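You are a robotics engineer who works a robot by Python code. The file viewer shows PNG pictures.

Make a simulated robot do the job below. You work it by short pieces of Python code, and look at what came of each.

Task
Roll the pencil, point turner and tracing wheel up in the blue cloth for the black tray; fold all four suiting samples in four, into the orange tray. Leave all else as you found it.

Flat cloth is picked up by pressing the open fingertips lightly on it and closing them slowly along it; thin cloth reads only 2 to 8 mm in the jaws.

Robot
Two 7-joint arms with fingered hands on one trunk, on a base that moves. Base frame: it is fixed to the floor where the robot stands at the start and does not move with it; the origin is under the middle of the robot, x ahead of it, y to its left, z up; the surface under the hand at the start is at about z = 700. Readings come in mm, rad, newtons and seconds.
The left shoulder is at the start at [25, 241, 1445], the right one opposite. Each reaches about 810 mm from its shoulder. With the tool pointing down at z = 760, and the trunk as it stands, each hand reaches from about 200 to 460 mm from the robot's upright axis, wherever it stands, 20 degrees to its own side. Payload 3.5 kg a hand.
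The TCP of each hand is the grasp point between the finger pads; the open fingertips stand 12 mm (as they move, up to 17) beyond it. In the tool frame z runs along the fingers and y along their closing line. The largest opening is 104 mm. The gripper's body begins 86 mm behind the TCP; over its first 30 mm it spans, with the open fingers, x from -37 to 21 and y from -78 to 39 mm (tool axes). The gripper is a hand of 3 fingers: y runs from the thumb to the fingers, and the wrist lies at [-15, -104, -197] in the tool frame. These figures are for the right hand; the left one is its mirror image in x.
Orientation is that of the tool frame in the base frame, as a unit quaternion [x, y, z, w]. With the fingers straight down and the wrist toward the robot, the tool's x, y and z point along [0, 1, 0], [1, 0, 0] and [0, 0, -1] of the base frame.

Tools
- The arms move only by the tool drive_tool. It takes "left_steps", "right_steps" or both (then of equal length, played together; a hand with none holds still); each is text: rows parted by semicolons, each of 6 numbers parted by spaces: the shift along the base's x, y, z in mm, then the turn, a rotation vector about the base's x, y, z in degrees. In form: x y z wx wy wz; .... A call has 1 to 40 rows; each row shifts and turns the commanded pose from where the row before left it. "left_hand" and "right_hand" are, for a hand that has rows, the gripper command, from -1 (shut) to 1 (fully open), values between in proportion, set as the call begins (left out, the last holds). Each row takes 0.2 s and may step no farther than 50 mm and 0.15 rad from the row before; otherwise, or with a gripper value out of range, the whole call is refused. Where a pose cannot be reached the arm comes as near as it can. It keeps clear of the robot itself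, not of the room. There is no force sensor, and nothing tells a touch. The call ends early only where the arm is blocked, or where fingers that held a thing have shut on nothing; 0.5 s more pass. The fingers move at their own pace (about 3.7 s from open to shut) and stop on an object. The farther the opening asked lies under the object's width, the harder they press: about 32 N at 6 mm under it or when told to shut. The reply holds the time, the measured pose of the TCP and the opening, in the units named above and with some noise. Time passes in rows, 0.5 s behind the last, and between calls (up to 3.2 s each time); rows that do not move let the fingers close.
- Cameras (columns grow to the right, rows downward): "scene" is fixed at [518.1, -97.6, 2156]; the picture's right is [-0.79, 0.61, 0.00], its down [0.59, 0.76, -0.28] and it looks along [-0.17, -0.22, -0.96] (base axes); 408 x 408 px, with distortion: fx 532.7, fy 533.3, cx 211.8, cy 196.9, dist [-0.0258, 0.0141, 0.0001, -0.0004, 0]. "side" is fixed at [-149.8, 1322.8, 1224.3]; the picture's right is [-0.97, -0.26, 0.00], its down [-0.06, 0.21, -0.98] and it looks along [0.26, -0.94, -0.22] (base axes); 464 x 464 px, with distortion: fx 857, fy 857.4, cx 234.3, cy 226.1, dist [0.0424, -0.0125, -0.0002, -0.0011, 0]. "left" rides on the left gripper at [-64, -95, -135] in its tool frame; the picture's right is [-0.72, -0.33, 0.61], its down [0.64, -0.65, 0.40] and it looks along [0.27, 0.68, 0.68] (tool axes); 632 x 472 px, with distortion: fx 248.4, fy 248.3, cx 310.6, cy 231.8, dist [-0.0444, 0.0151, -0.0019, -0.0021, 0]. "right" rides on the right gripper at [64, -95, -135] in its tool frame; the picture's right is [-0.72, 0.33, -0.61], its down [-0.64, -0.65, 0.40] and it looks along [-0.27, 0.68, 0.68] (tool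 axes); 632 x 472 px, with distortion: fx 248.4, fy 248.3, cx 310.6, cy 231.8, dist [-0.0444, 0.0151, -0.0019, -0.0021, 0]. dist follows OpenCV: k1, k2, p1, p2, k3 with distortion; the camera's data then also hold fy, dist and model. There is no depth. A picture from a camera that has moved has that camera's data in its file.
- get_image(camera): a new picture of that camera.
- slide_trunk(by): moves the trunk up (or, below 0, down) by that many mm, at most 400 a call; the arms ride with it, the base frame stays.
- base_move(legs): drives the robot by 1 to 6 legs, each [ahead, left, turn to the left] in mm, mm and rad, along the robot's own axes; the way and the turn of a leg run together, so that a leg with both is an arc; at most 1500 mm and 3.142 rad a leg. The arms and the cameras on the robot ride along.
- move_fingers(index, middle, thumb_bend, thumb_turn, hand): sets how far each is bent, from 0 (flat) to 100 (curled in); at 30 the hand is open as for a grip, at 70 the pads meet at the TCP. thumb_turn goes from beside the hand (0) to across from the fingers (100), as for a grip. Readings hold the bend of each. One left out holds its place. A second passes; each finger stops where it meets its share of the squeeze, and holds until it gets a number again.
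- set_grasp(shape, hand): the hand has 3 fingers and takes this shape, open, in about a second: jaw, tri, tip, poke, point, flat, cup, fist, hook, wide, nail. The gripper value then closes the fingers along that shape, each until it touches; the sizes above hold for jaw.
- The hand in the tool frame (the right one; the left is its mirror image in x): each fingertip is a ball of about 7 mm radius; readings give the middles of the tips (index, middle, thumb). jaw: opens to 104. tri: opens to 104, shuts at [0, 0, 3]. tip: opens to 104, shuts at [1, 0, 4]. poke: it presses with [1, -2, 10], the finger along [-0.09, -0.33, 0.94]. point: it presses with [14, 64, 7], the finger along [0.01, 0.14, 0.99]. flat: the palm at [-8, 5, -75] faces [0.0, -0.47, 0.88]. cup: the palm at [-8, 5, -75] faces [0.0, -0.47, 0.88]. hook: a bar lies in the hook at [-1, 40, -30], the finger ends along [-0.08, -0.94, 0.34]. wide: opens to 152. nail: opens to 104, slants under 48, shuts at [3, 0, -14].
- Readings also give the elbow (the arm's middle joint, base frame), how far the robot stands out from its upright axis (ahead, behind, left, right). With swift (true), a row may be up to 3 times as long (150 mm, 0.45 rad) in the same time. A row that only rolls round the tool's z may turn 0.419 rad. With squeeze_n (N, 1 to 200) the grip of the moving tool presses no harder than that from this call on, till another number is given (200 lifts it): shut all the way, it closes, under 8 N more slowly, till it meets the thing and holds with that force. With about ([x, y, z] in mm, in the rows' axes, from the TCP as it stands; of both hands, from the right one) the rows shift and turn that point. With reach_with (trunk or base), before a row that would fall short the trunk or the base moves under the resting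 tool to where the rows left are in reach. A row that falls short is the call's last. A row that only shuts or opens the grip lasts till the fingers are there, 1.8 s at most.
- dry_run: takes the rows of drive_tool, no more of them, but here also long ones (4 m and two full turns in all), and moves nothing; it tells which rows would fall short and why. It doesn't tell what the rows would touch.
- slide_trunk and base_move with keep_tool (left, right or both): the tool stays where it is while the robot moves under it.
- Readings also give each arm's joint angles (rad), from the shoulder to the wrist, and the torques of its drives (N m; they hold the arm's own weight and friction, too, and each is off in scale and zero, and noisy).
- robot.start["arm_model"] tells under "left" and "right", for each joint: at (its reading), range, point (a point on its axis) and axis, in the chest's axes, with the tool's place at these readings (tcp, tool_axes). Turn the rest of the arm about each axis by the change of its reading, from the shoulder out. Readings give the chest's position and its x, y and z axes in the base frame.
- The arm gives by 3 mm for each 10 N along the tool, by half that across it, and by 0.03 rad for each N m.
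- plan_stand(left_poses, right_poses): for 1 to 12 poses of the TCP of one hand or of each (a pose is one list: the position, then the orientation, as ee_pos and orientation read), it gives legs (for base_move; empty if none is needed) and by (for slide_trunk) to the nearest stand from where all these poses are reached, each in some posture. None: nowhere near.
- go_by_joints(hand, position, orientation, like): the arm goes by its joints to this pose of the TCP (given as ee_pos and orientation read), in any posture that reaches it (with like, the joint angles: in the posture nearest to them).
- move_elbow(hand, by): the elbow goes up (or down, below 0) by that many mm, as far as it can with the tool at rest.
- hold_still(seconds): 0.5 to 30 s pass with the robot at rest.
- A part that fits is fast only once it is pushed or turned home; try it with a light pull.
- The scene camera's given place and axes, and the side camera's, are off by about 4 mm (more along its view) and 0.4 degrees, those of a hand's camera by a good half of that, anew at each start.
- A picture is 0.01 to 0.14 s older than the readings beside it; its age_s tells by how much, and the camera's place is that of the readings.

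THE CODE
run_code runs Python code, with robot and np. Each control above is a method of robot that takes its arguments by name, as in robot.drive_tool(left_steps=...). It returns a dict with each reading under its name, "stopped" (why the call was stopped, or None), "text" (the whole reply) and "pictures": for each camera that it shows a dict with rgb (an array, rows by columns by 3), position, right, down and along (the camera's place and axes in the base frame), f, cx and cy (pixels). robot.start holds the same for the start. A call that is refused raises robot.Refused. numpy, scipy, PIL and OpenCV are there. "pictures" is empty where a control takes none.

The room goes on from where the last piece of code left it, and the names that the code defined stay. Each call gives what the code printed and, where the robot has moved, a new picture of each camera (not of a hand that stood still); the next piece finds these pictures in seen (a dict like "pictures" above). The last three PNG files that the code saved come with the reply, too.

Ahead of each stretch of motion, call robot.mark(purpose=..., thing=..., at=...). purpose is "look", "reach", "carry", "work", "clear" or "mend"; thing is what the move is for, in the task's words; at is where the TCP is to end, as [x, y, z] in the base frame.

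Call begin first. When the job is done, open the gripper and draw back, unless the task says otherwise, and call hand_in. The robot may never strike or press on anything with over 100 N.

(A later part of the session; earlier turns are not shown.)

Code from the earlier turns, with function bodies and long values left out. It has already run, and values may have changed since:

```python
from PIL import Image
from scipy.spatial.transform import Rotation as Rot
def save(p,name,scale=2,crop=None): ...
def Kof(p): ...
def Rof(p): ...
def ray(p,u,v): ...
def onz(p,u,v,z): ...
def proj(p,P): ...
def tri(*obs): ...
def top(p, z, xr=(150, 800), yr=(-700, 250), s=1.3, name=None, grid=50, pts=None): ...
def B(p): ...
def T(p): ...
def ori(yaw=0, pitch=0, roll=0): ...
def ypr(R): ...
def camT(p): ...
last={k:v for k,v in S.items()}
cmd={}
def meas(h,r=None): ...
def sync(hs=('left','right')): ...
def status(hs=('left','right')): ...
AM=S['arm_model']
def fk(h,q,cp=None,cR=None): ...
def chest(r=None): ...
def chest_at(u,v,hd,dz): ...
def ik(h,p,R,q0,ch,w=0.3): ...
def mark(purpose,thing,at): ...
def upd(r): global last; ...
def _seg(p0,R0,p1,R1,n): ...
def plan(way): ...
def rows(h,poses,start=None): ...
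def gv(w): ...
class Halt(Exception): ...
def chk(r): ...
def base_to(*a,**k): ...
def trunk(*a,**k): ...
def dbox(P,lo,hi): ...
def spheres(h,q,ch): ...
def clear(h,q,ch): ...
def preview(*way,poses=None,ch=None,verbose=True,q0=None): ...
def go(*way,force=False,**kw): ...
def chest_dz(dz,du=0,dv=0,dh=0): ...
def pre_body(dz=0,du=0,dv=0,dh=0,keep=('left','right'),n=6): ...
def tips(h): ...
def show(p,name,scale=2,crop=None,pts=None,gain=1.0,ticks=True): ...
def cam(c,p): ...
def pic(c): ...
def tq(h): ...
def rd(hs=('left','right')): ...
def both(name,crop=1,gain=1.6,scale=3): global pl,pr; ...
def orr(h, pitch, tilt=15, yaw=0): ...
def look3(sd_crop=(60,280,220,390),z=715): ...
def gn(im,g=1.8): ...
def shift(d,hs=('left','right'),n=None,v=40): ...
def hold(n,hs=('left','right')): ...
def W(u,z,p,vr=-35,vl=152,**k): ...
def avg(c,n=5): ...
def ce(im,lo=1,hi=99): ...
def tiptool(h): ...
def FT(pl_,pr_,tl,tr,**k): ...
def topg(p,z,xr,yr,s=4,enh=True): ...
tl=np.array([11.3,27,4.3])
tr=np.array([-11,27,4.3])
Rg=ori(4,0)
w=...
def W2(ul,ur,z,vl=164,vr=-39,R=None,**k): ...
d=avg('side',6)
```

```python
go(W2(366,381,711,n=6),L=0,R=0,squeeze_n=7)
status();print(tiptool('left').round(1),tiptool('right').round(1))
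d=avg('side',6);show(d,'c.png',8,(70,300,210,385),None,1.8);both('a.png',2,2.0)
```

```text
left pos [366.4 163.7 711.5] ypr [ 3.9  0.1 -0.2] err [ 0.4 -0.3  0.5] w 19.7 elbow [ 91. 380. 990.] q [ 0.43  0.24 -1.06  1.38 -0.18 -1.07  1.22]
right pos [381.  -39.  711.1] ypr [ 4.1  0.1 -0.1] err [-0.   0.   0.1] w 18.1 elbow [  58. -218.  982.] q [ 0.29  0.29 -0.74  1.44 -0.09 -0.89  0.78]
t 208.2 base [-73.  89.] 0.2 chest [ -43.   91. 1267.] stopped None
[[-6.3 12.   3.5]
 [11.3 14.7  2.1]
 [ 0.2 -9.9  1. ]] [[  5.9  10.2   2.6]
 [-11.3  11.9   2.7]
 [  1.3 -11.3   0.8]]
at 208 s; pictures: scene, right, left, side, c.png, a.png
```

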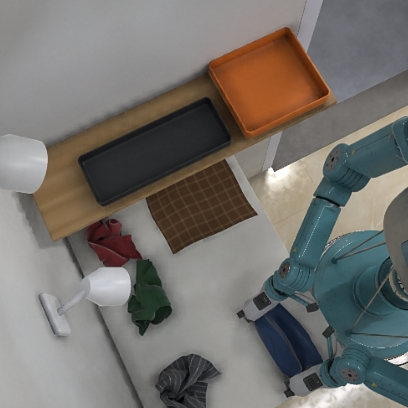

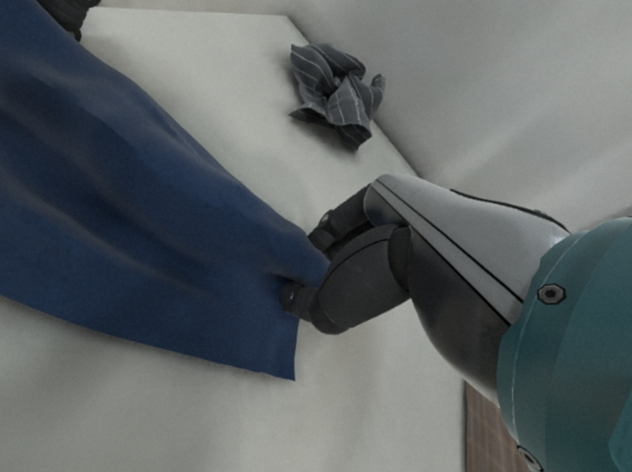

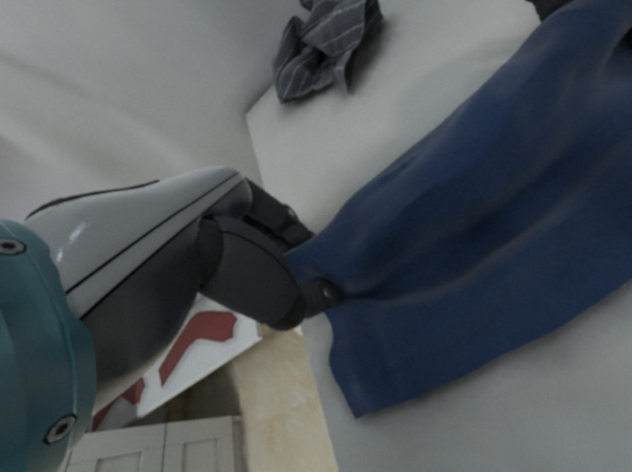

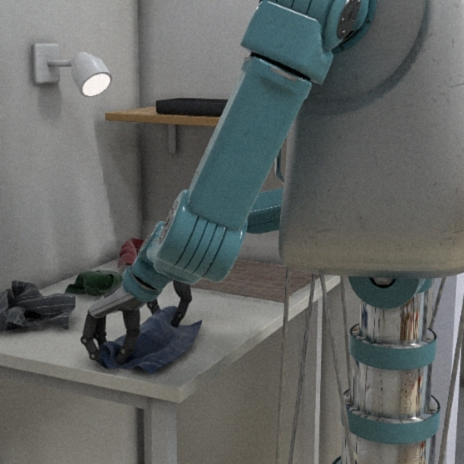

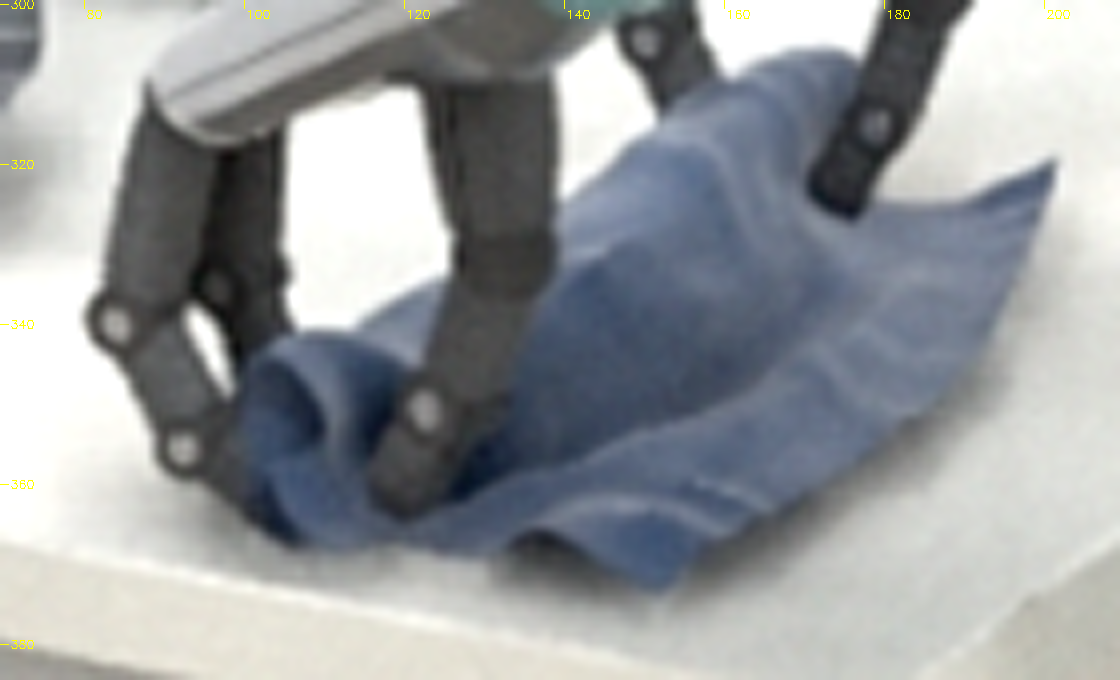

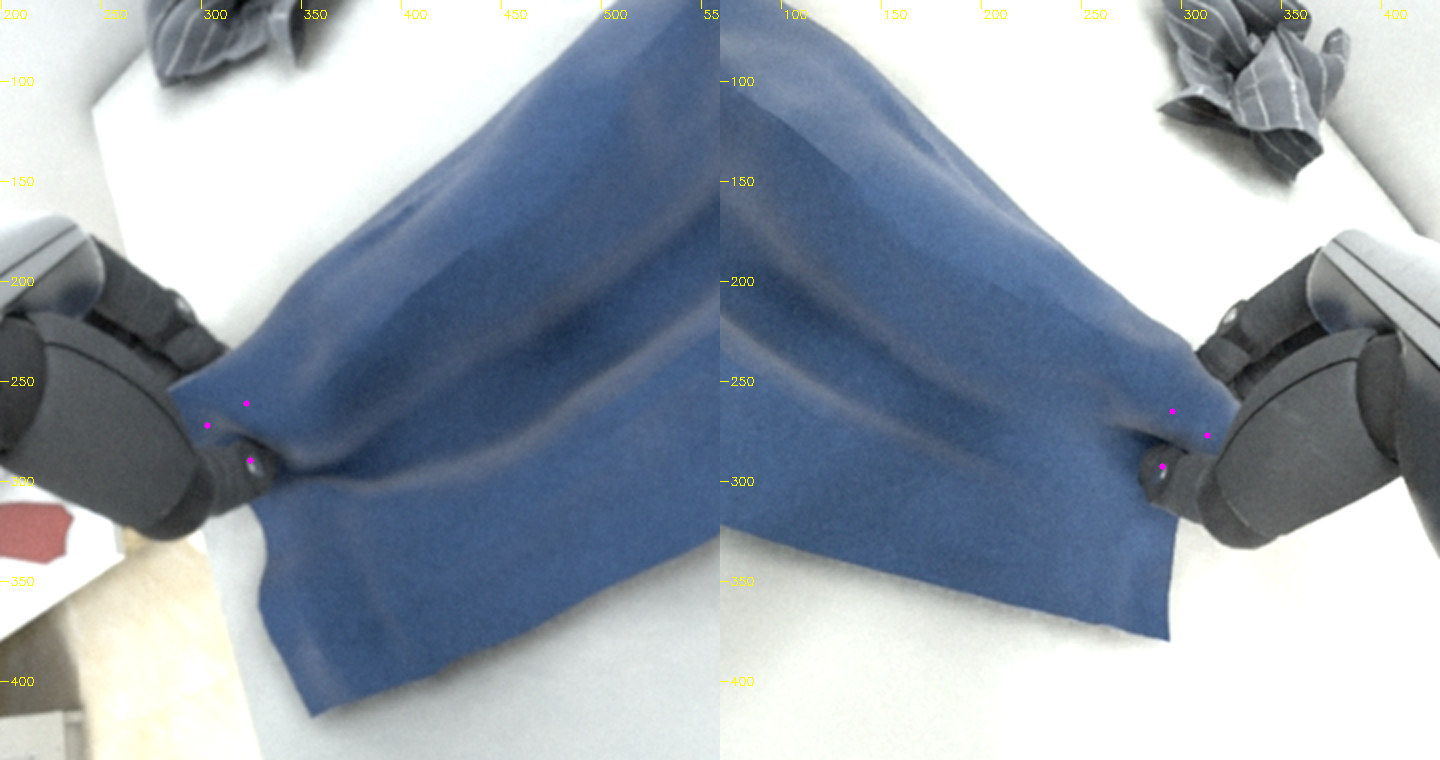

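```python
go(W2(366,381,712,n=3),L=0,R=0,squeeze_n=12)
print(last['left_width'],last['right_width'],tiptool('left').round(1),tiptool('right').round(1))
mark('work','blue cloth roll',(384,-42,742))
go(W2(370,384,742,vl=162,vr=-42,n=8))
status();print(tiptool('left').round(1),tiptool('right').round(1))
d=avg('side',6);show(d,'c.png',8,(70,285,210,385),None,1.8);both('a.png',2,2.0)
```

```text
13.8 10.0 [[-5.9  8.8  2.3]
 [11.4 10.9  2.5]
 [ 0.2 -8.2  0.6]] [[  6.    8.8   3.5]
 [-10.1   7.8   2.1]
 [  1.1  -8.    0.8]]
left pos [369.9 161.7 742.4] ypr [ 3.9  0.1 -0.2] err [-0.1 -0.3  0.4] w 9.2 elbow [ 95. 386. 992.] q [ 0.44  0.26 -1.04  1.5  -0.15 -1.16  1.17]
right pos [384.3 -41.1 742.5] ypr [ 4.1  0.1 -0.1] err [0.3 0.9 0.5] w 9.7 elbow [  59. -228.  985.] q [ 0.29  0.33 -0.72  1.56 -0.04 -0.99  0.75]
t 211.3 base [-73.  89.] 0.2 chest [ -43.   91. 1267.] stopped None
[[-6.1  9.4  3.7]
 [11.  10.1  3.1]
 [-0.  -6.7  1.3]] [[  6.    8.8   3.5]
 [-10.4   6.5   2.5]
 [  1.1  -8.    0.8]]
at 211 s; pictures: scene, right, left, side, c.png, a.png
```

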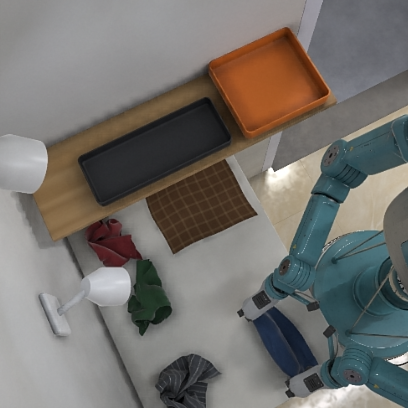

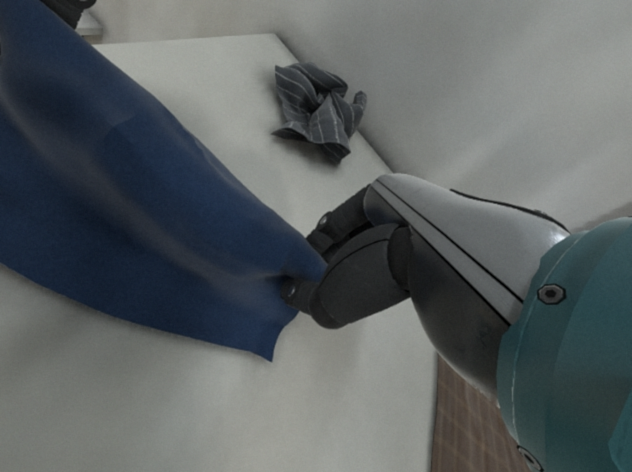

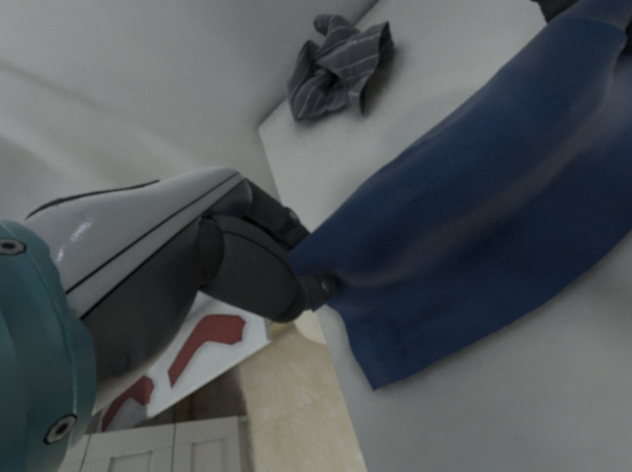

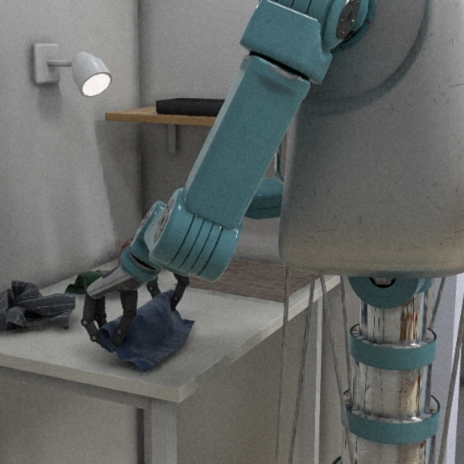

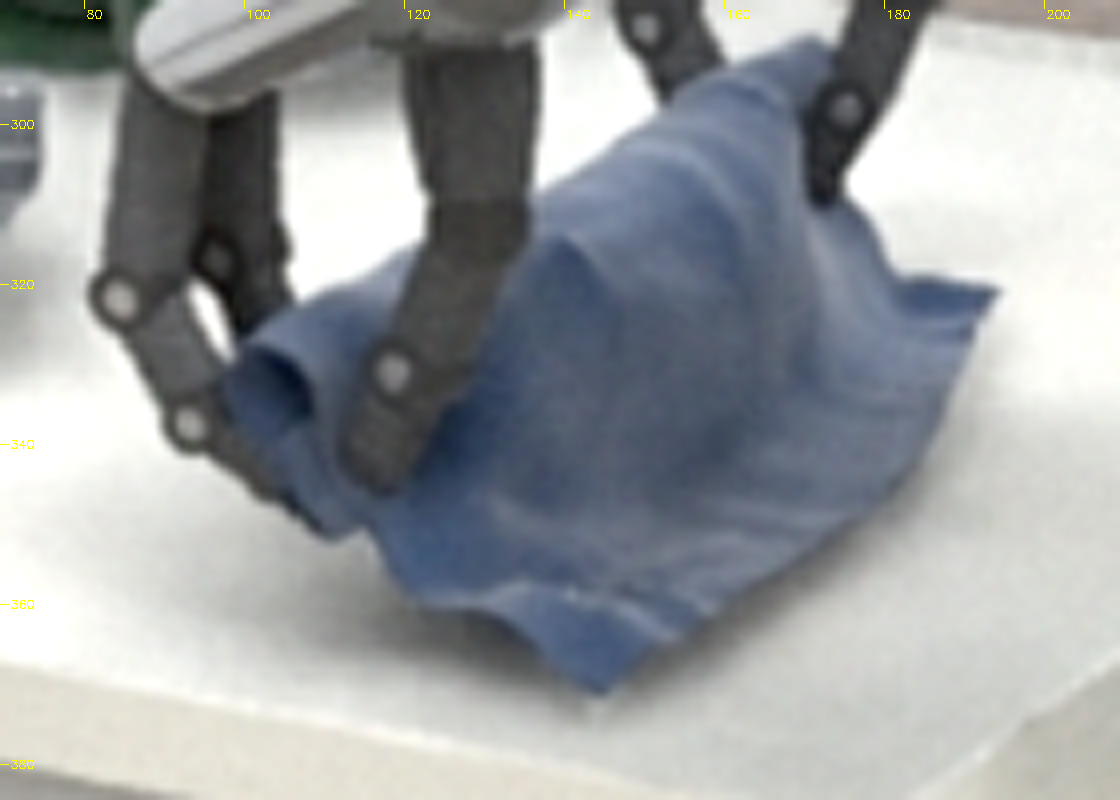

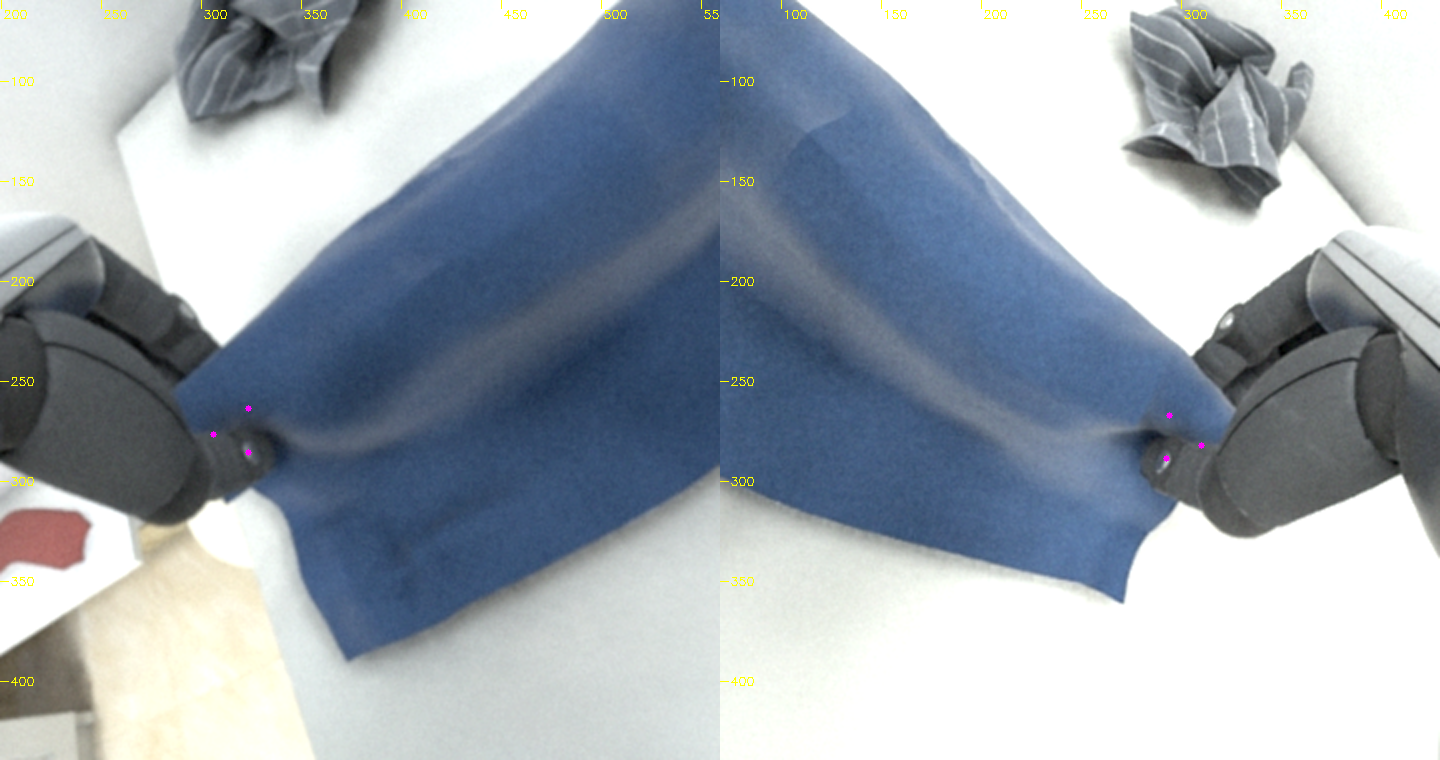

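```python
Rg=ori(0,0)
mark('work','blue cloth roll',(440,-65,795))
go(W2(400,408,772,vl=150,vr=-55,R=ori(2,0),n=5),W2(440,440,795,vl=140,vr=-66,n=5))
status();print(tiptool('left').round(1),tiptool('right').round(1))
d=avg('side',6);show(d,'c.png',7,(30,240,200,385),None,1.8);both('a.png',2,2.0)
```

```text
left pos [440.2 139.7 795.3] ypr [ 0.  -0.1  0.1] err [ 0.2 -0.3  0.3] w 9.2 elbow [ 149.  361. 1019.] q [ 0.65  0.18 -1.    1.37  0.03 -1.18  1.  ]
right pos [440.2 -65.  794.4] ypr [ 0.3 -0.2 -0. ] err [ 0.2  1.  -0.6] w 4.3 elbow [  99. -230.  999.] q [ 0.43  0.33 -0.65  1.54  0.08 -1.11  0.68]
t 213.8 base [-73.  89.] 0.2 chest [ -43.   91. 1267.] stopped None
[[-5.4 10.   3.4]
 [11.  10.1  3.1]
 [-0.  -6.7  1.3]] [[ 6.4  7.2  3.5]
 [-9.9  6.5  3.1]
 [ 0.5 -8.5  2. ]]
at 214 s; pictures: scene, right, left, side, c.png, a.png
```

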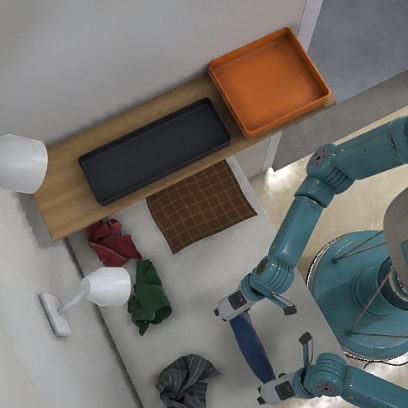

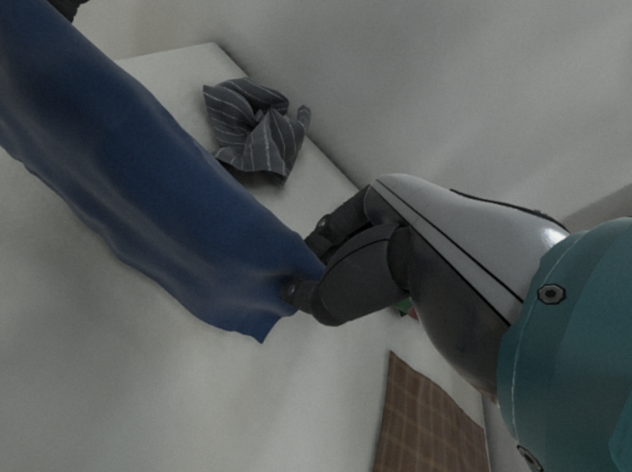

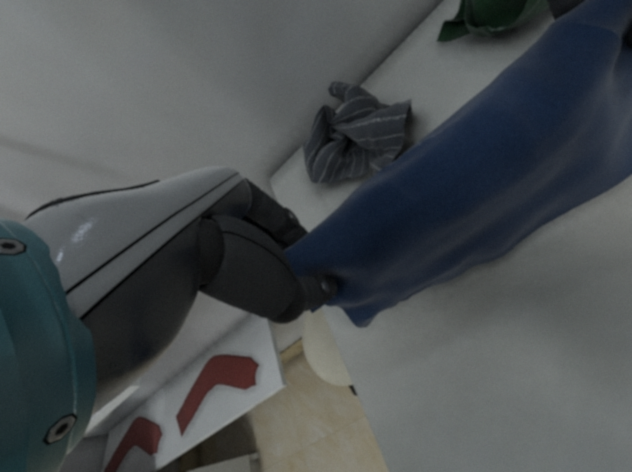

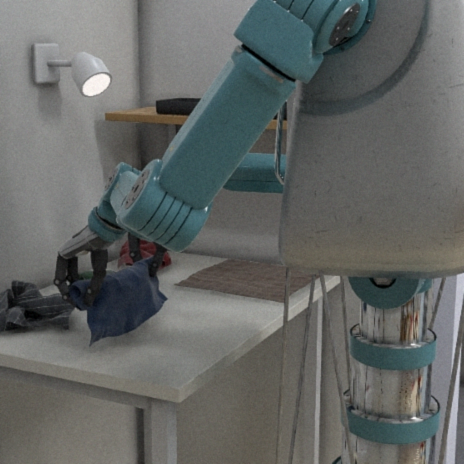

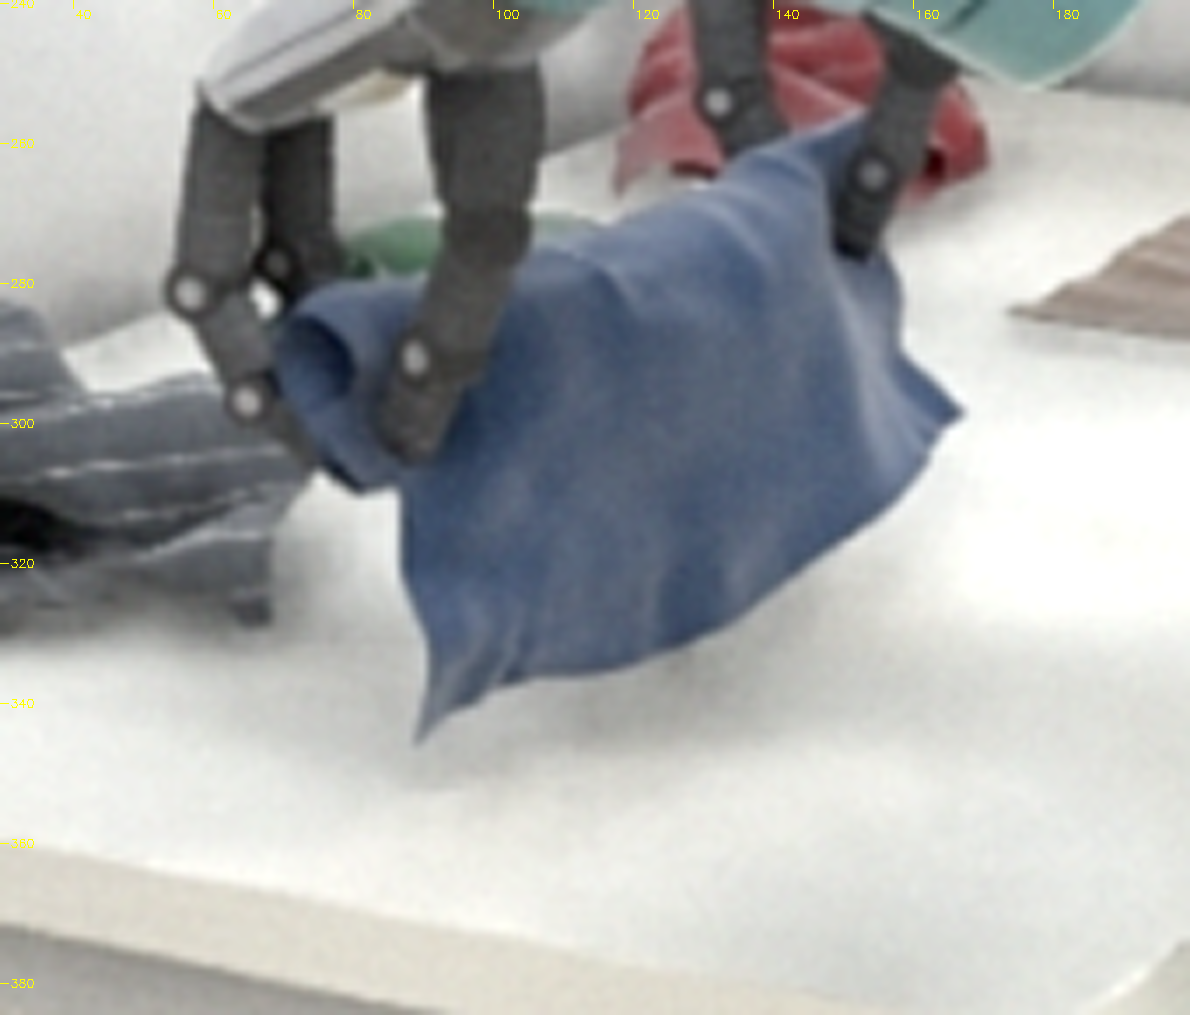

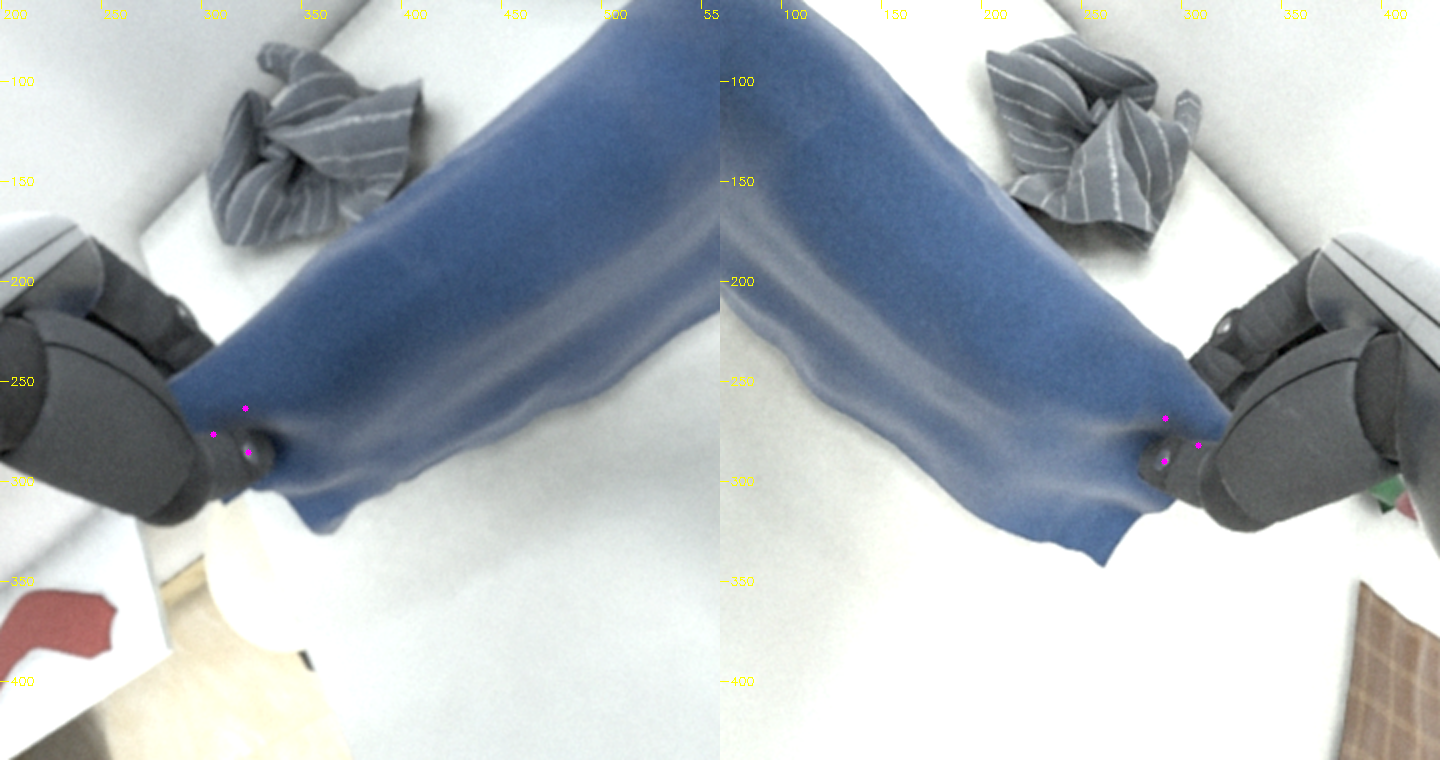

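```python
print(AM['left']['range'],AM['right']['range'])
from scipy.spatial.transform import Slerp
def rel(h,ch,p,R): return ch[1].T@(np.array(p)-ch[0]),Rot.from_matrix(ch[1].T)*R
def ikpath(h,p,R,ch,n=5,q=None,start=None):
    c0=chest();p0,R0=start or rel(h,c0,*cmd[h]);p1,R1=rel(h,ch,p,R);q=np.array(last[h+'_joint angles']) if q is None else q
    sl=Slerp([0,1],Rot.concatenate([R0,R1]))
    for a in np.linspace(0,1,n+1)[1:]:
        q,e,pts=ik(h,ch[0]+ch[1]@(p0+(p1-p0)*a),Rot.from_matrix(ch[1])*sl(a),q,ch)
    rg=np.array(AM[h]['range']);m=np.minimum(q-rg[:,0],rg[:,1]-q)
    return q,e,pts,m
import itertools,time
t0=time.time()
for (u,v,hd,dz) in [(-25,-60,-45,0),(-25,-120,-45,0),(-25,-120,-35,0),(-25,-120,-55,0),(-25,-170,-45,0),(-25,-120,-45,80),(-25,-170,-45,80),(-25,-170,-35,80),(-25,-200,-35,80),(20,-120,-45,60),(20,-150,-40,80)]:
    ch=chest_at(u,v,hd,dz);s=''
    for h,uu in(('left',546),('right',340)):
        for vv,z in ((-475,1135),(-415,1066)):
            q,e,pts,m=ikpath(h,[uu,vv,z],ori(-90,8),ch,4)
            s+=f' |{h[0]} e{e:.0f} ext{np.linalg.norm(pts[5]-pts[1]):.0f} m{m.min():.2f}@{m.argmin()} c{clear(h,q,ch)}'
    print((u,v,hd,dz),s)
print(time.time()-t0)
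```

```text
[[-1.15192, 2.96706], [-0.40143, 2.56563], [-2.56563, 2.56563], [0.03491, 2.51327], [-2.86234, 2.86234], [-2.00713, 2.00713], [-3.00197, 3.00197]] [[-1.15192, 2.96706], [-0.40143, 2.56563], [-2.56563, 2.56563], [0.03491, 2.51327], [-2.86234, 2.86234], [-2.00713, 2.00713], [-3.00197, 3.00197]]
(-25, -60, -45, 0)  |l e15 ext583 m0.16@3 c(58, 'rwall', 14) |l e0 ext581 m0.32@3 c(17, 'lamp', 11) |r e0 ext526 m0.18@5 c(48, 'rwall', 14) |r e0 ext540 m0.19@1 c(45, 'btray', 14)
(-25, -120, -45, 0)  |l e0 ext561 m0.66@1 c(48, 'rwall', 14) |l e0 ext544 m0.83@1 c(17, 'lamp', 11) |r e0 ext518 m0.09@5 c(33, 'rwall', 5) |r e0 ext539 m0.11@1 c(45, 'btray', 14)
(-25, -120, -35, 0)  |l e14 ext583 m0.16@3 c(57, 'rwall', 14) |l e0 ext583 m0.17@3 c(17, 'lamp', 11) |r e0 ext483 m0.03@5 c(48, 'rwall', 14) |r e0 ext508 m0.03@5 c(45, 'btray', 14)
(-25, -120, -55, 0)  |l e0 ext521 m0.94@1 c(48, 'rwall', 14) |l e0 ext507 m1.04@1 c(17, 'lamp', 11) |r e0 ext551 m0.01@1 c(48, 'rwall', 14) |r e17 ext544 m0.00@1 c(46, 'btray', 14)
(-25, -170, -45, 0)  |l e0 ext529 m0.85@1 c(48, 'rwall', 14) |l e0 ext517 m0.97@1 c(17, 'lamp', 11) |r e0 ext518 m0.01@5 c(12, 'rwall', 5) |r e0 ext544 m0.00@1 c(45, 'btray', 14)
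(-25, -120, -45, 80)  |l e2 ext583 m0.16@3 c(49, 'rwall', 14) |l e0 ext578 m0.42@3 c(17, 'lamp', 11) |r e0 ext544 m0.20@1 c(48, 'rwall', 14) |r e3 ext569 m0.00@1 c(45, 'btray', 14)
(-25, -170, -45, 80)  |l e0 ext554 m0.79@3 c(48, 'rwall', 14) |l e0 ext553 m0.81@3 c(17, 'lamp', 11) |r e0 ext543 m0.12@1 c(29, 'rwall', 5) |r e13 ext559 m0.00@1 c(47, 'btray', 14)
(-25, -170, -35, 80)  |l e8 ext583 m0.16@3 c(52, 'rwall', 14) |l e4 ext583 m0.16@3 c(18, 'lamp', 11) |r e0 ext512 m0.07@5 c(41, 'rwall', 5) |r e0 ext551 m0.11@1 c(45, 'btray', 14)
(-25, -200, -35, 80)  |l e0 ext576 m0.48@3 c(48, 'rwall', 14) |l e0 ext574 m0.51@3 c(17, 'lamp', 11) |r e0 ext515 m0.02@5 c(5, 'rwall', 5) |r e0 ext557 m0.05@1 c(45, 'btray', 14)
(20, -120, -45, 60)  |l e0 ext548 m0.70@1 c(48, 'rwall', 14) |l e0 ext538 m0.86@1 c(17, 'lamp', 11) |r e0 ext495 m0.08@5 c(38, 'rwall', 5) |r e0 ext525 m0.19@5 c(45, 'btray', 14)
(20, -150, -40, 80)  |l e0 ext555 m0.66@1 c(48, 'rwall', 14) |l e0 ext549 m0.79@1 c(17, 'lamp', 11) |r e0 ext486 m0.08@5 c(48, 'rwall', 14) |r e0 ext524 m0.17@5 c(45, 'btray', 14)
6.267282009124756
at 214 s; pictures: none, as the robot has not moved
```

```python
sc=avg('scene',6);sd=avg('side',6)
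show(sc,'a.png',4,(0,60,260,350),None,1.3);show(sd,'b.png',4,(10,20,300,180),None,1.3)
for (u,v,hd,dz) in [(10,-80,-45,40),(10,-110,-45,60),(20,-100,-50,60),(20,-80,-40,60),(20,-60,-45,20)]:
    ch=chest_at(u,v,hd,dz);s=''
    for h,uu,R in(('left',533,orr('left',8,-10,-90)),('right',327,orr('right',8,16,-82))):
        for vv,z in ((-475,1135),(-415,1066)):
            q,e,pts,m=ikpath(h,[uu,vv,z],R,ch,4)
            s+=f' |{h[0]} e{e:.0f} ext{np.linalg.norm(pts[5]-pts[1]):.0f} m{m.min():.2f}@{m.argmin()} c{clear(h,q,ch)} el{pts[3].round()}'
    print((u,v,hd,dz),s)
```

```text
(10, -80, -45, 40)  |l e0 ext548 m0.60@1 c(47, 'rwall', 14) el[ 408.  -85. 1332.] |l e0 ext531 m0.80@1 c(43, 'btray', 14) el[ 430.  -26. 1314.] |r e0 ext431 m0.38@5 c(44, 'rwall', 14) el[ -27. -398. 1235.] |r e0 ext457 m0.42@1 c(41, 'btray', 14) el[ -33. -352. 1215.]
(10, -110, -45, 60)  |l e0 ext532 m0.71@1 c(47, 'rwall', 14) el[ 422.  -81. 1339.] |l e0 ext521 m0.89@1 c(43, 'btray', 14) el[ 437.  -29. 1331.] |r e0 ext435 m0.36@5 c(44, 'rwall', 14) el[ -27. -421. 1252.] |r e0 ext468 m0.40@1 c(41, 'btray', 14) el[ -28. -374. 1234.]
(20, -100, -50, 60)  |l e0 ext514 m0.81@1 c(47, 'rwall', 14) el[ 441.  -74. 1327.] |l e0 ext503 m0.95@1 c(43, 'btray', 14) el[ 447.  -20. 1310.] |r e0 ext444 m0.40@5 c(44, 'rwall', 14) el[ -30. -417. 1264.] |r e0 ext473 m0.39@1 c(41, 'btray', 14) el[ -30. -366. 1241.]
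(20, -80, -40, 60)  |l e0 ext568 m0.43@1 c(47, 'rwall', 14) el[ 391.  -98. 1366.] |l e0 ext553 m0.64@1 c(43, 'btray', 14) el[ 414.  -39. 1338.] |r e0 ext414 m0.44@5 c(44, 'rwall', 14) el[ -28. -367. 1227.] |r e0 ext446 m0.46@1 c(41, 'btray', 14) el[ -35. -343. 1219.]
(20, -60, -45, 20)  |l e0 ext552 m0.53@1 c(47, 'rwall', 14) el[ 409.  -85. 1320.] |l e0 ext530 m0.75@1 c(43, 'btray', 14) el[ 434.  -20. 1296.] |r e0 ext419 m0.36@5 c(44, 'rwall', 14) el[ -23. -379. 1213.] |r e0 ext440 m0.43@5 c(41, 'btray', 14) el[ -32. -348. 1196.]
at 215 s; pictures: a.png, b.png
```

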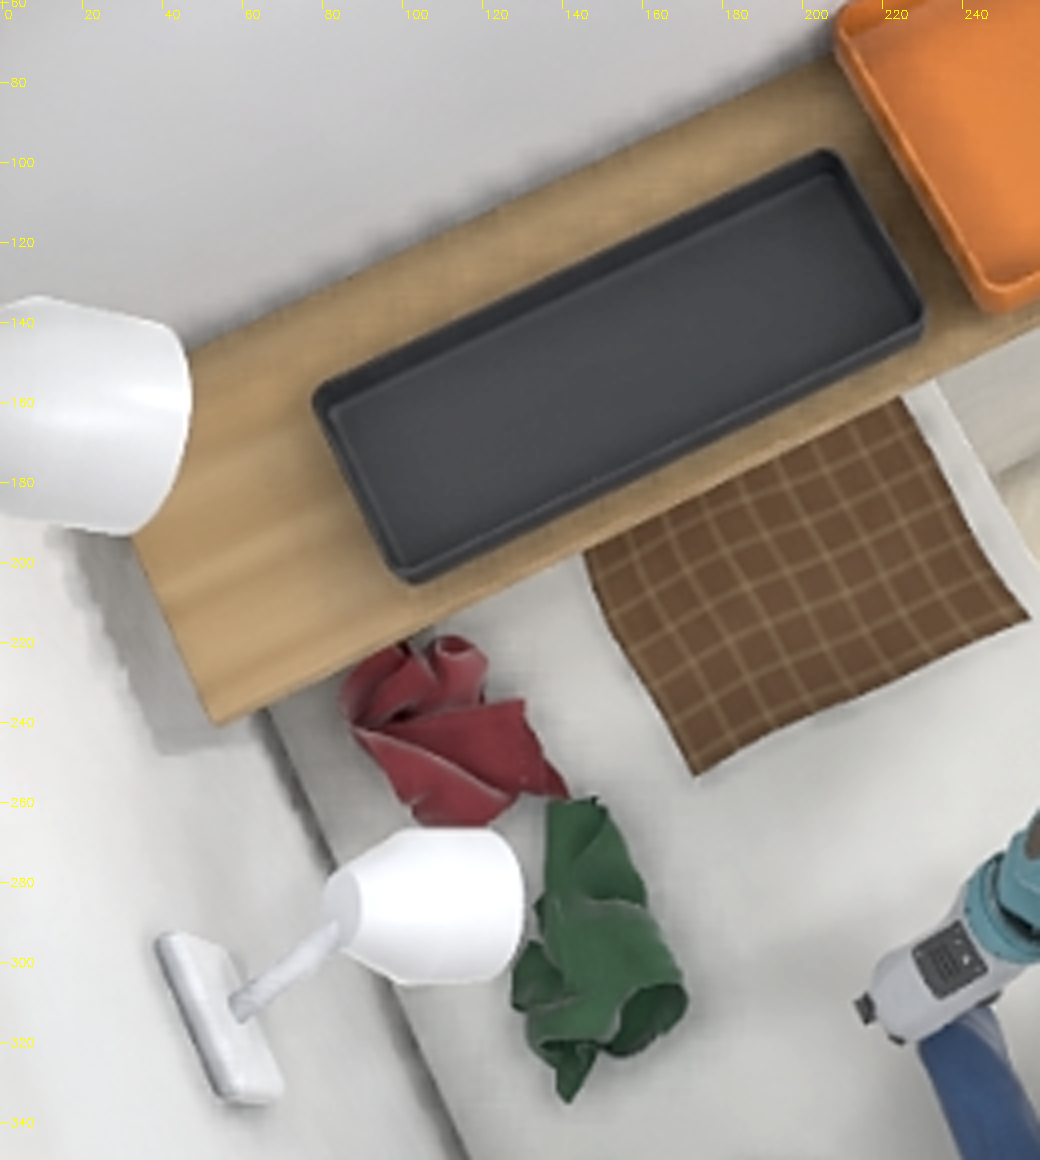

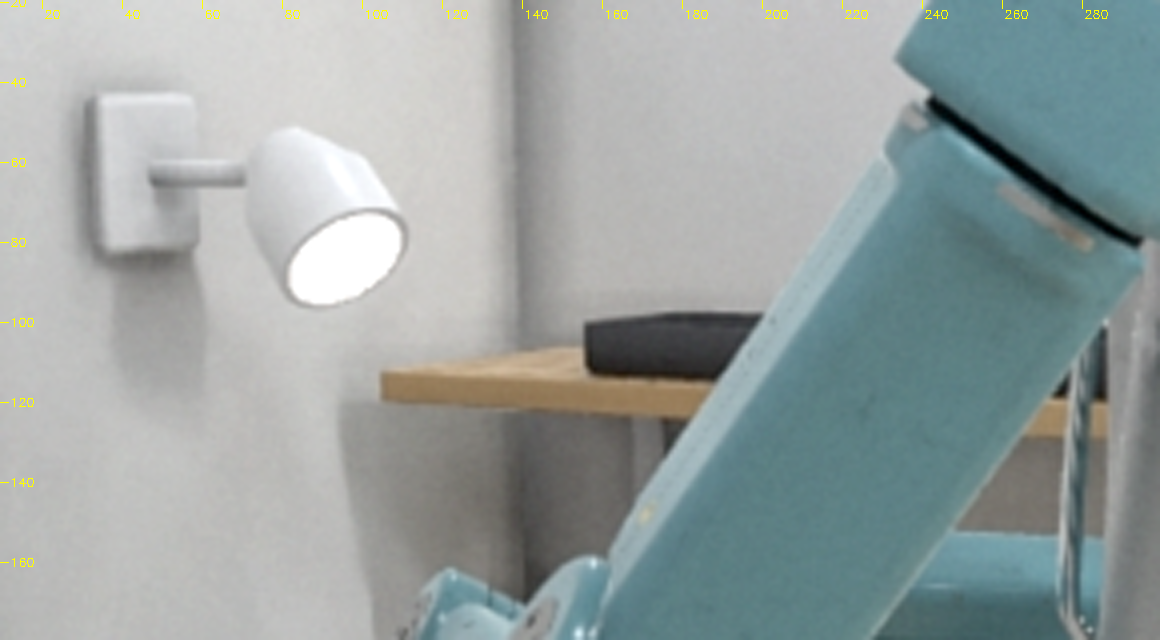

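```python
for px in [(78,160),(207,96),(231,139),(102,206)]: print(onz(sc,*px,1080).round())
for px in [(83,162),(207,103),(226,139),(102,200)]: print('floor',onz(sc,*px,1054).round())
dz=60
ch1=chest_at(-73,89,0.2,dz);ch2=chest_at(15,-95,-45,dz)
pre={'left':([405,200,1190],ori(-20,12)),'right':([335,6,1190],ori(-20,12))}
fin={'left':(533,orr('left',8,-8,-90)),'right':(327,orr('right',8,14,-83))}
for h in pre:
    q,e,pts,m=ikpath(h,*pre[h],ch1,5);print(h,'pre',e.round(),q.round(2),m.min().round(2),pts[3].round(),pts[5].round())
    st=rel(h,ch1,*pre[h])
    for a in np.linspace(0,1,6):
        ch=chest_at(-73+88*a,89-184*a,0.2-45.2*a,dz);print('   ',clear(h,q,ch),fk(h,q,*ch)[0].round())
    for vv,z in ((-475,1140),(-415,1066)):
        q,e,pts,m=ikpath(h,[fin[h][0],vv,z],fin[h][1],ch2,4,q,st);st=rel(h,ch2,[fin[h][0],vv,z],fin[h][1])
        print('  fin',e.round(),q.round(2),m.min().round(2),clear(h,q,ch2),pts[3].round(),round(np.linalg.norm(pts[5]-pts[1])))
```

```text
[ 602. -485. 1080.]
[ 286. -492. 1080.]
[ 287. -376. 1080.]
[ 597. -367. 1080.]
floor [ 595. -487. 1054.]
floor [ 288. -488. 1054.]
floor [ 291. -390. 1054.]
floor [ 594. -388. 1054.]
left pre 0.0 [ 0.63  0.62 -0.92  2.01  0.34 -1.17  0.73] 0.5 [ 118.  488. 1306.] [ 276.  263. 1361.]
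    (330, 'wall', 14) [ 405.  200. 1190.]
    (262, 'lamp', 14) [ 434.   87. 1190.]
    (171, 'lamp', 14) [ 451.  -27. 1190.]
    (127, 'lamp', 14) [ 456. -141. 1190.]
    (133, 'lamp', 14) [ 449. -251. 1190.]
    (169, 'btray', 14) [ 431. -356. 1190.]
  fin 0.0 [ 0.97  0.27 -0.98  0.95  1.   -0.74 -0.36] 0.68 (48, 'rwall', 14) [ 425.  -83. 1351.] 542
  fin 0.0 [ 0.78  0.39 -0.95  1.05  1.01 -0.62 -0.43] 0.79 (39, 'lamp', 11) [ 421.  -31. 1312.] 531
right pre 0.0 [ 0.46  0.23 -1.01  2.1  -0.34 -1.93  1.19] 0.08 [ 103. -196. 1244.] [ 195.   41. 1361.]
    (155, 'otray', 5) [ 335.    6. 1190.]
    (116, 'otray', 5) [ 334.  -94. 1190.]
    (93, 'otray', 5) [ 324. -190. 1190.]
    (89, 'otray', 5) [ 305. -281. 1190.]
    (88, 'rwall', 5) [ 278. -366. 1190.]
    (60, 'rwall', 5) [ 244. -443. 1190.]
  fin 0.0 [ 0.46  0.03 -0.85  1.65 -0.41 -1.63  1.49] 0.38 (45, 'rwall', 14) [ -21. -381. 1242.] 437
  fin 0.0 [ 0.37 -0.03 -0.99  1.47 -0.51 -1.53  1.7 ] 0.37 (42, 'btray', 14) [ -25. -347. 1230.] 469
at 215 s; pictures: none, as the robot has not moved
```

```python
pre_body(dz=238,keep=())
mark('carry','blue cloth roll',(327,-415,1066))
trunk(238)
status()
pre={'left':([412,200,1190],orr('left',14,-4,-20)),'right':([342,6,1190],orr('right',14,11,-17))}
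preview(dict(pre,v=30))
go(dict(pre,v=30))
status();both('a.png',2,2.0)
```

```text
left clearance (192, 'table', 14) err 0 elbow [ 150.  361. 1257.] tcp [ 441.  140. 1034.] q [ 0.65  0.18 -1.    1.37  0.03 -1.18  1.  ]
right clearance (50, 'shelf', 5) err 0 elbow [  99. -230. 1237.] tcp [ 440.  -64. 1032.] q [ 0.43  0.33 -0.65  1.54  0.08 -1.11  0.68]
left pos [ 439.8  140.1 1031.9] ypr [ 0.1  0.2 -0.1] err [0. 0. 0.] w 9.2 elbow [  97.  302. 1244.] q [ 0.44 -0.04 -0.6   1.23 -0.17 -1.08  0.67]
right pos [ 440.5  -65.  1031.7] ypr [ 0.3 -0.   0. ] err [0. 0. 0.] w 4.3 elbow [  75. -181. 1232.] q [ 0.35  0.15 -0.43  1.4   0.   -1.07  0.45]
t 218.7 base [-73.  89.] 0.2 chest [ -71.   91. 1506.] stopped None
left 7 rows; clearance (285, 'wall', 14, 0) ik err 0.0 end elbow [  76.  418. 1246.] q [ 0.38  0.34 -0.58  1.98  0.16 -1.26  0.36] ext 366
right 7 rows; clearance (143, 'lamp', 14, 0) ik err 0.0 end elbow [   8. -165. 1209.] q [ 0.12  0.11 -0.66  2.18 -0.45 -1.52  0.9 ] ext 320
left pos [ 411.8  199.3 1190.8] ypr [-20.2  14.1   4.4] err [-0.2 -0.7  0.8] w 9.2 elbow [  90.  444. 1263.] q [ 0.46  0.44 -0.7   1.99  0.19 -1.24  0.49]
right pos [ 342.3    5.3 1191.1] ypr [-17.2  14.2  11.2] err [ 0.3 -0.7  1.1] w 4.3 elbow [  37. -200. 1219.] q [ 0.23  0.23 -0.77  2.19 -0.38 -1.59  1.06]
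t 220.7 base [-73.  89.] 0.2 chest [ -71.   90. 1505.] stopped None
at 221 s; pictures: scene, right, left, side, a.png
```

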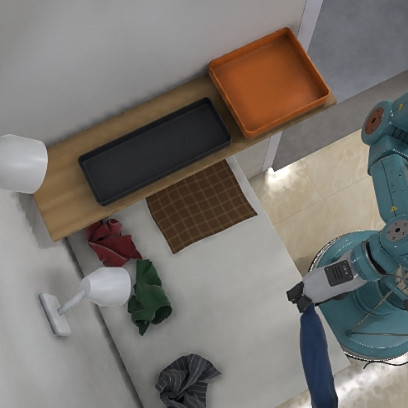

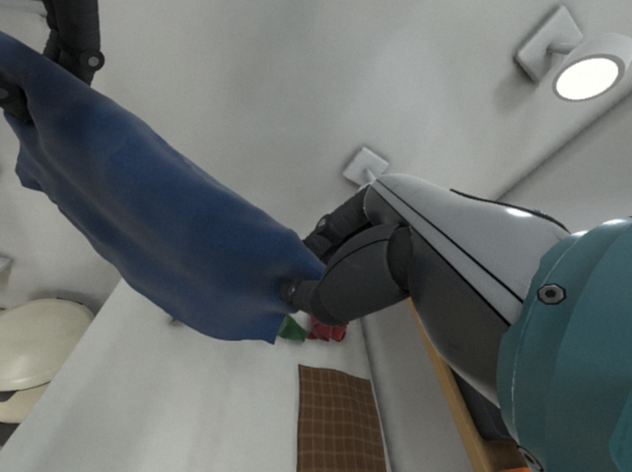

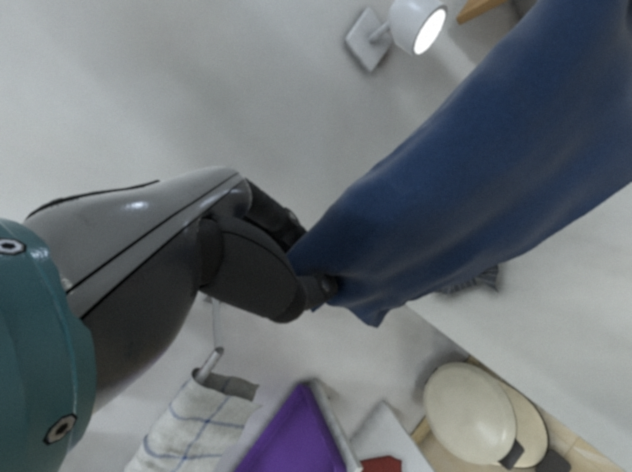

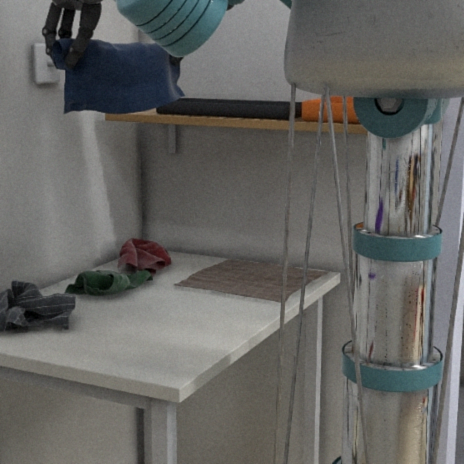

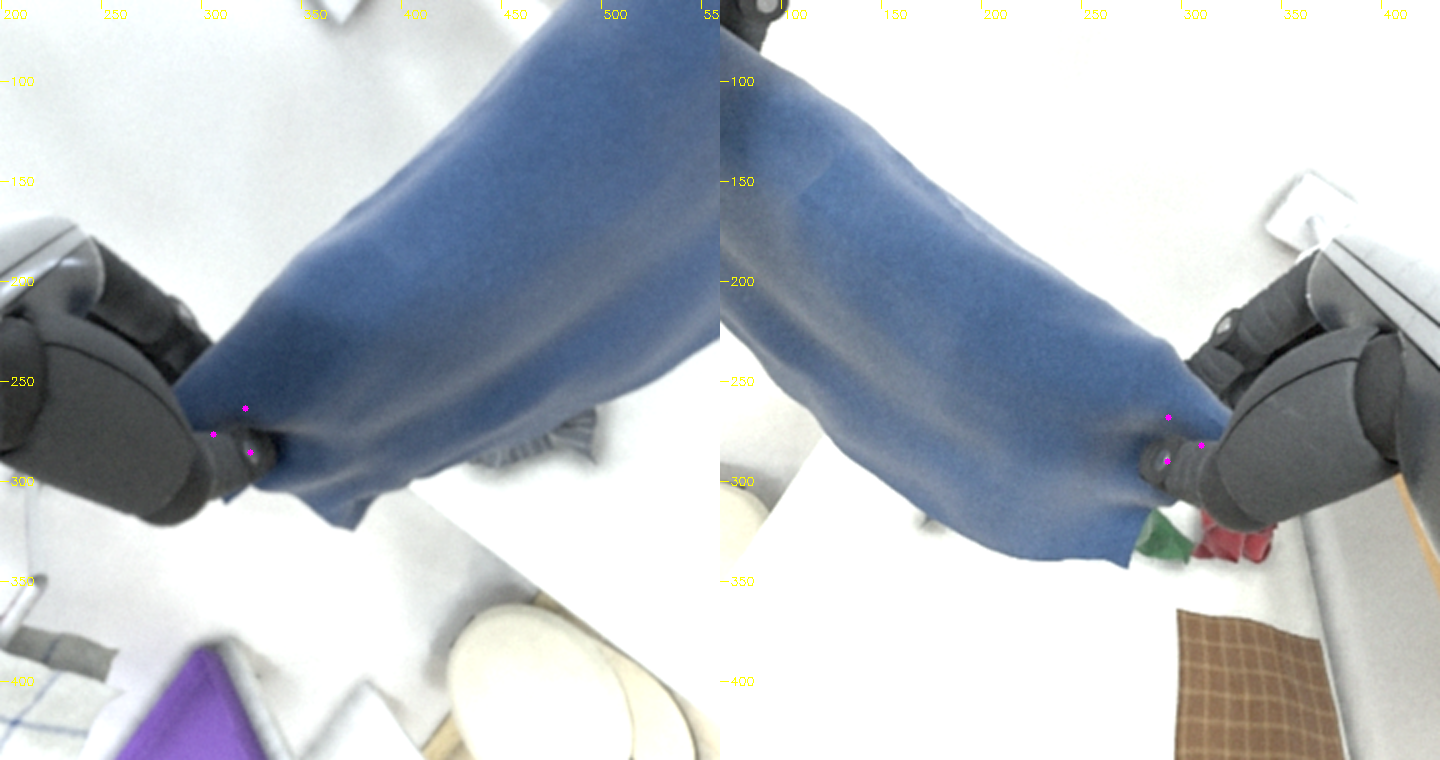

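```python
for h in('left','right'):
    q=np.array(last[h+'_joint angles'])
    print([ (clear(h,q,chest_at(-73+78*a,89-189*a,0.2-45.2*a,60)),fk(h,q,*chest_at(-73+78*a,89-189*a,0.2-45.2*a,60))[0].round().tolist()) for a in (0.5,0.75,1)])
base_to(5,-100,-45)
status();both('a.png',2,1.6)
```

```text
[((138, 'lamp', 14), [462.0, -93.0, 1193.0]), ((136, 'lamp', 14), [455.0, -236.0, 1193.0]), ((157, 'rwall', 14), [429.0, -371.0, 1193.0])]
[((86, 'otray', 5), [323.0, -246.0, 1194.0]), ((104, 'otray', 5), [288.0, -359.0, 1194.0]), ((63, 'rwall', 14), [242.0, -459.0, 1194.0])]
left pos [ 421.6 -367.5 1190.7] ypr [-65.7  14.1   4.3] err [0. 0. 0.] w 9.2 elbow [ 370.   32. 1263.] q [ 0.46  0.44 -0.7   1.99  0.19 -1.24  0.49]
right pos [ 234.5 -454.1 1191. ] ypr [-62.5  14.1  11.2] err [0. 0. 0.] w 4.3 elbow [-125. -380. 1219.] q [ 0.23  0.23 -0.77  2.19 -0.38 -1.59  1.06]
t 242.8 base [  1. -99.] -45.1 chest [   5. -100. 1505.] stopped None
at 243 s; pictures: scene, right, left, side, a.png
```

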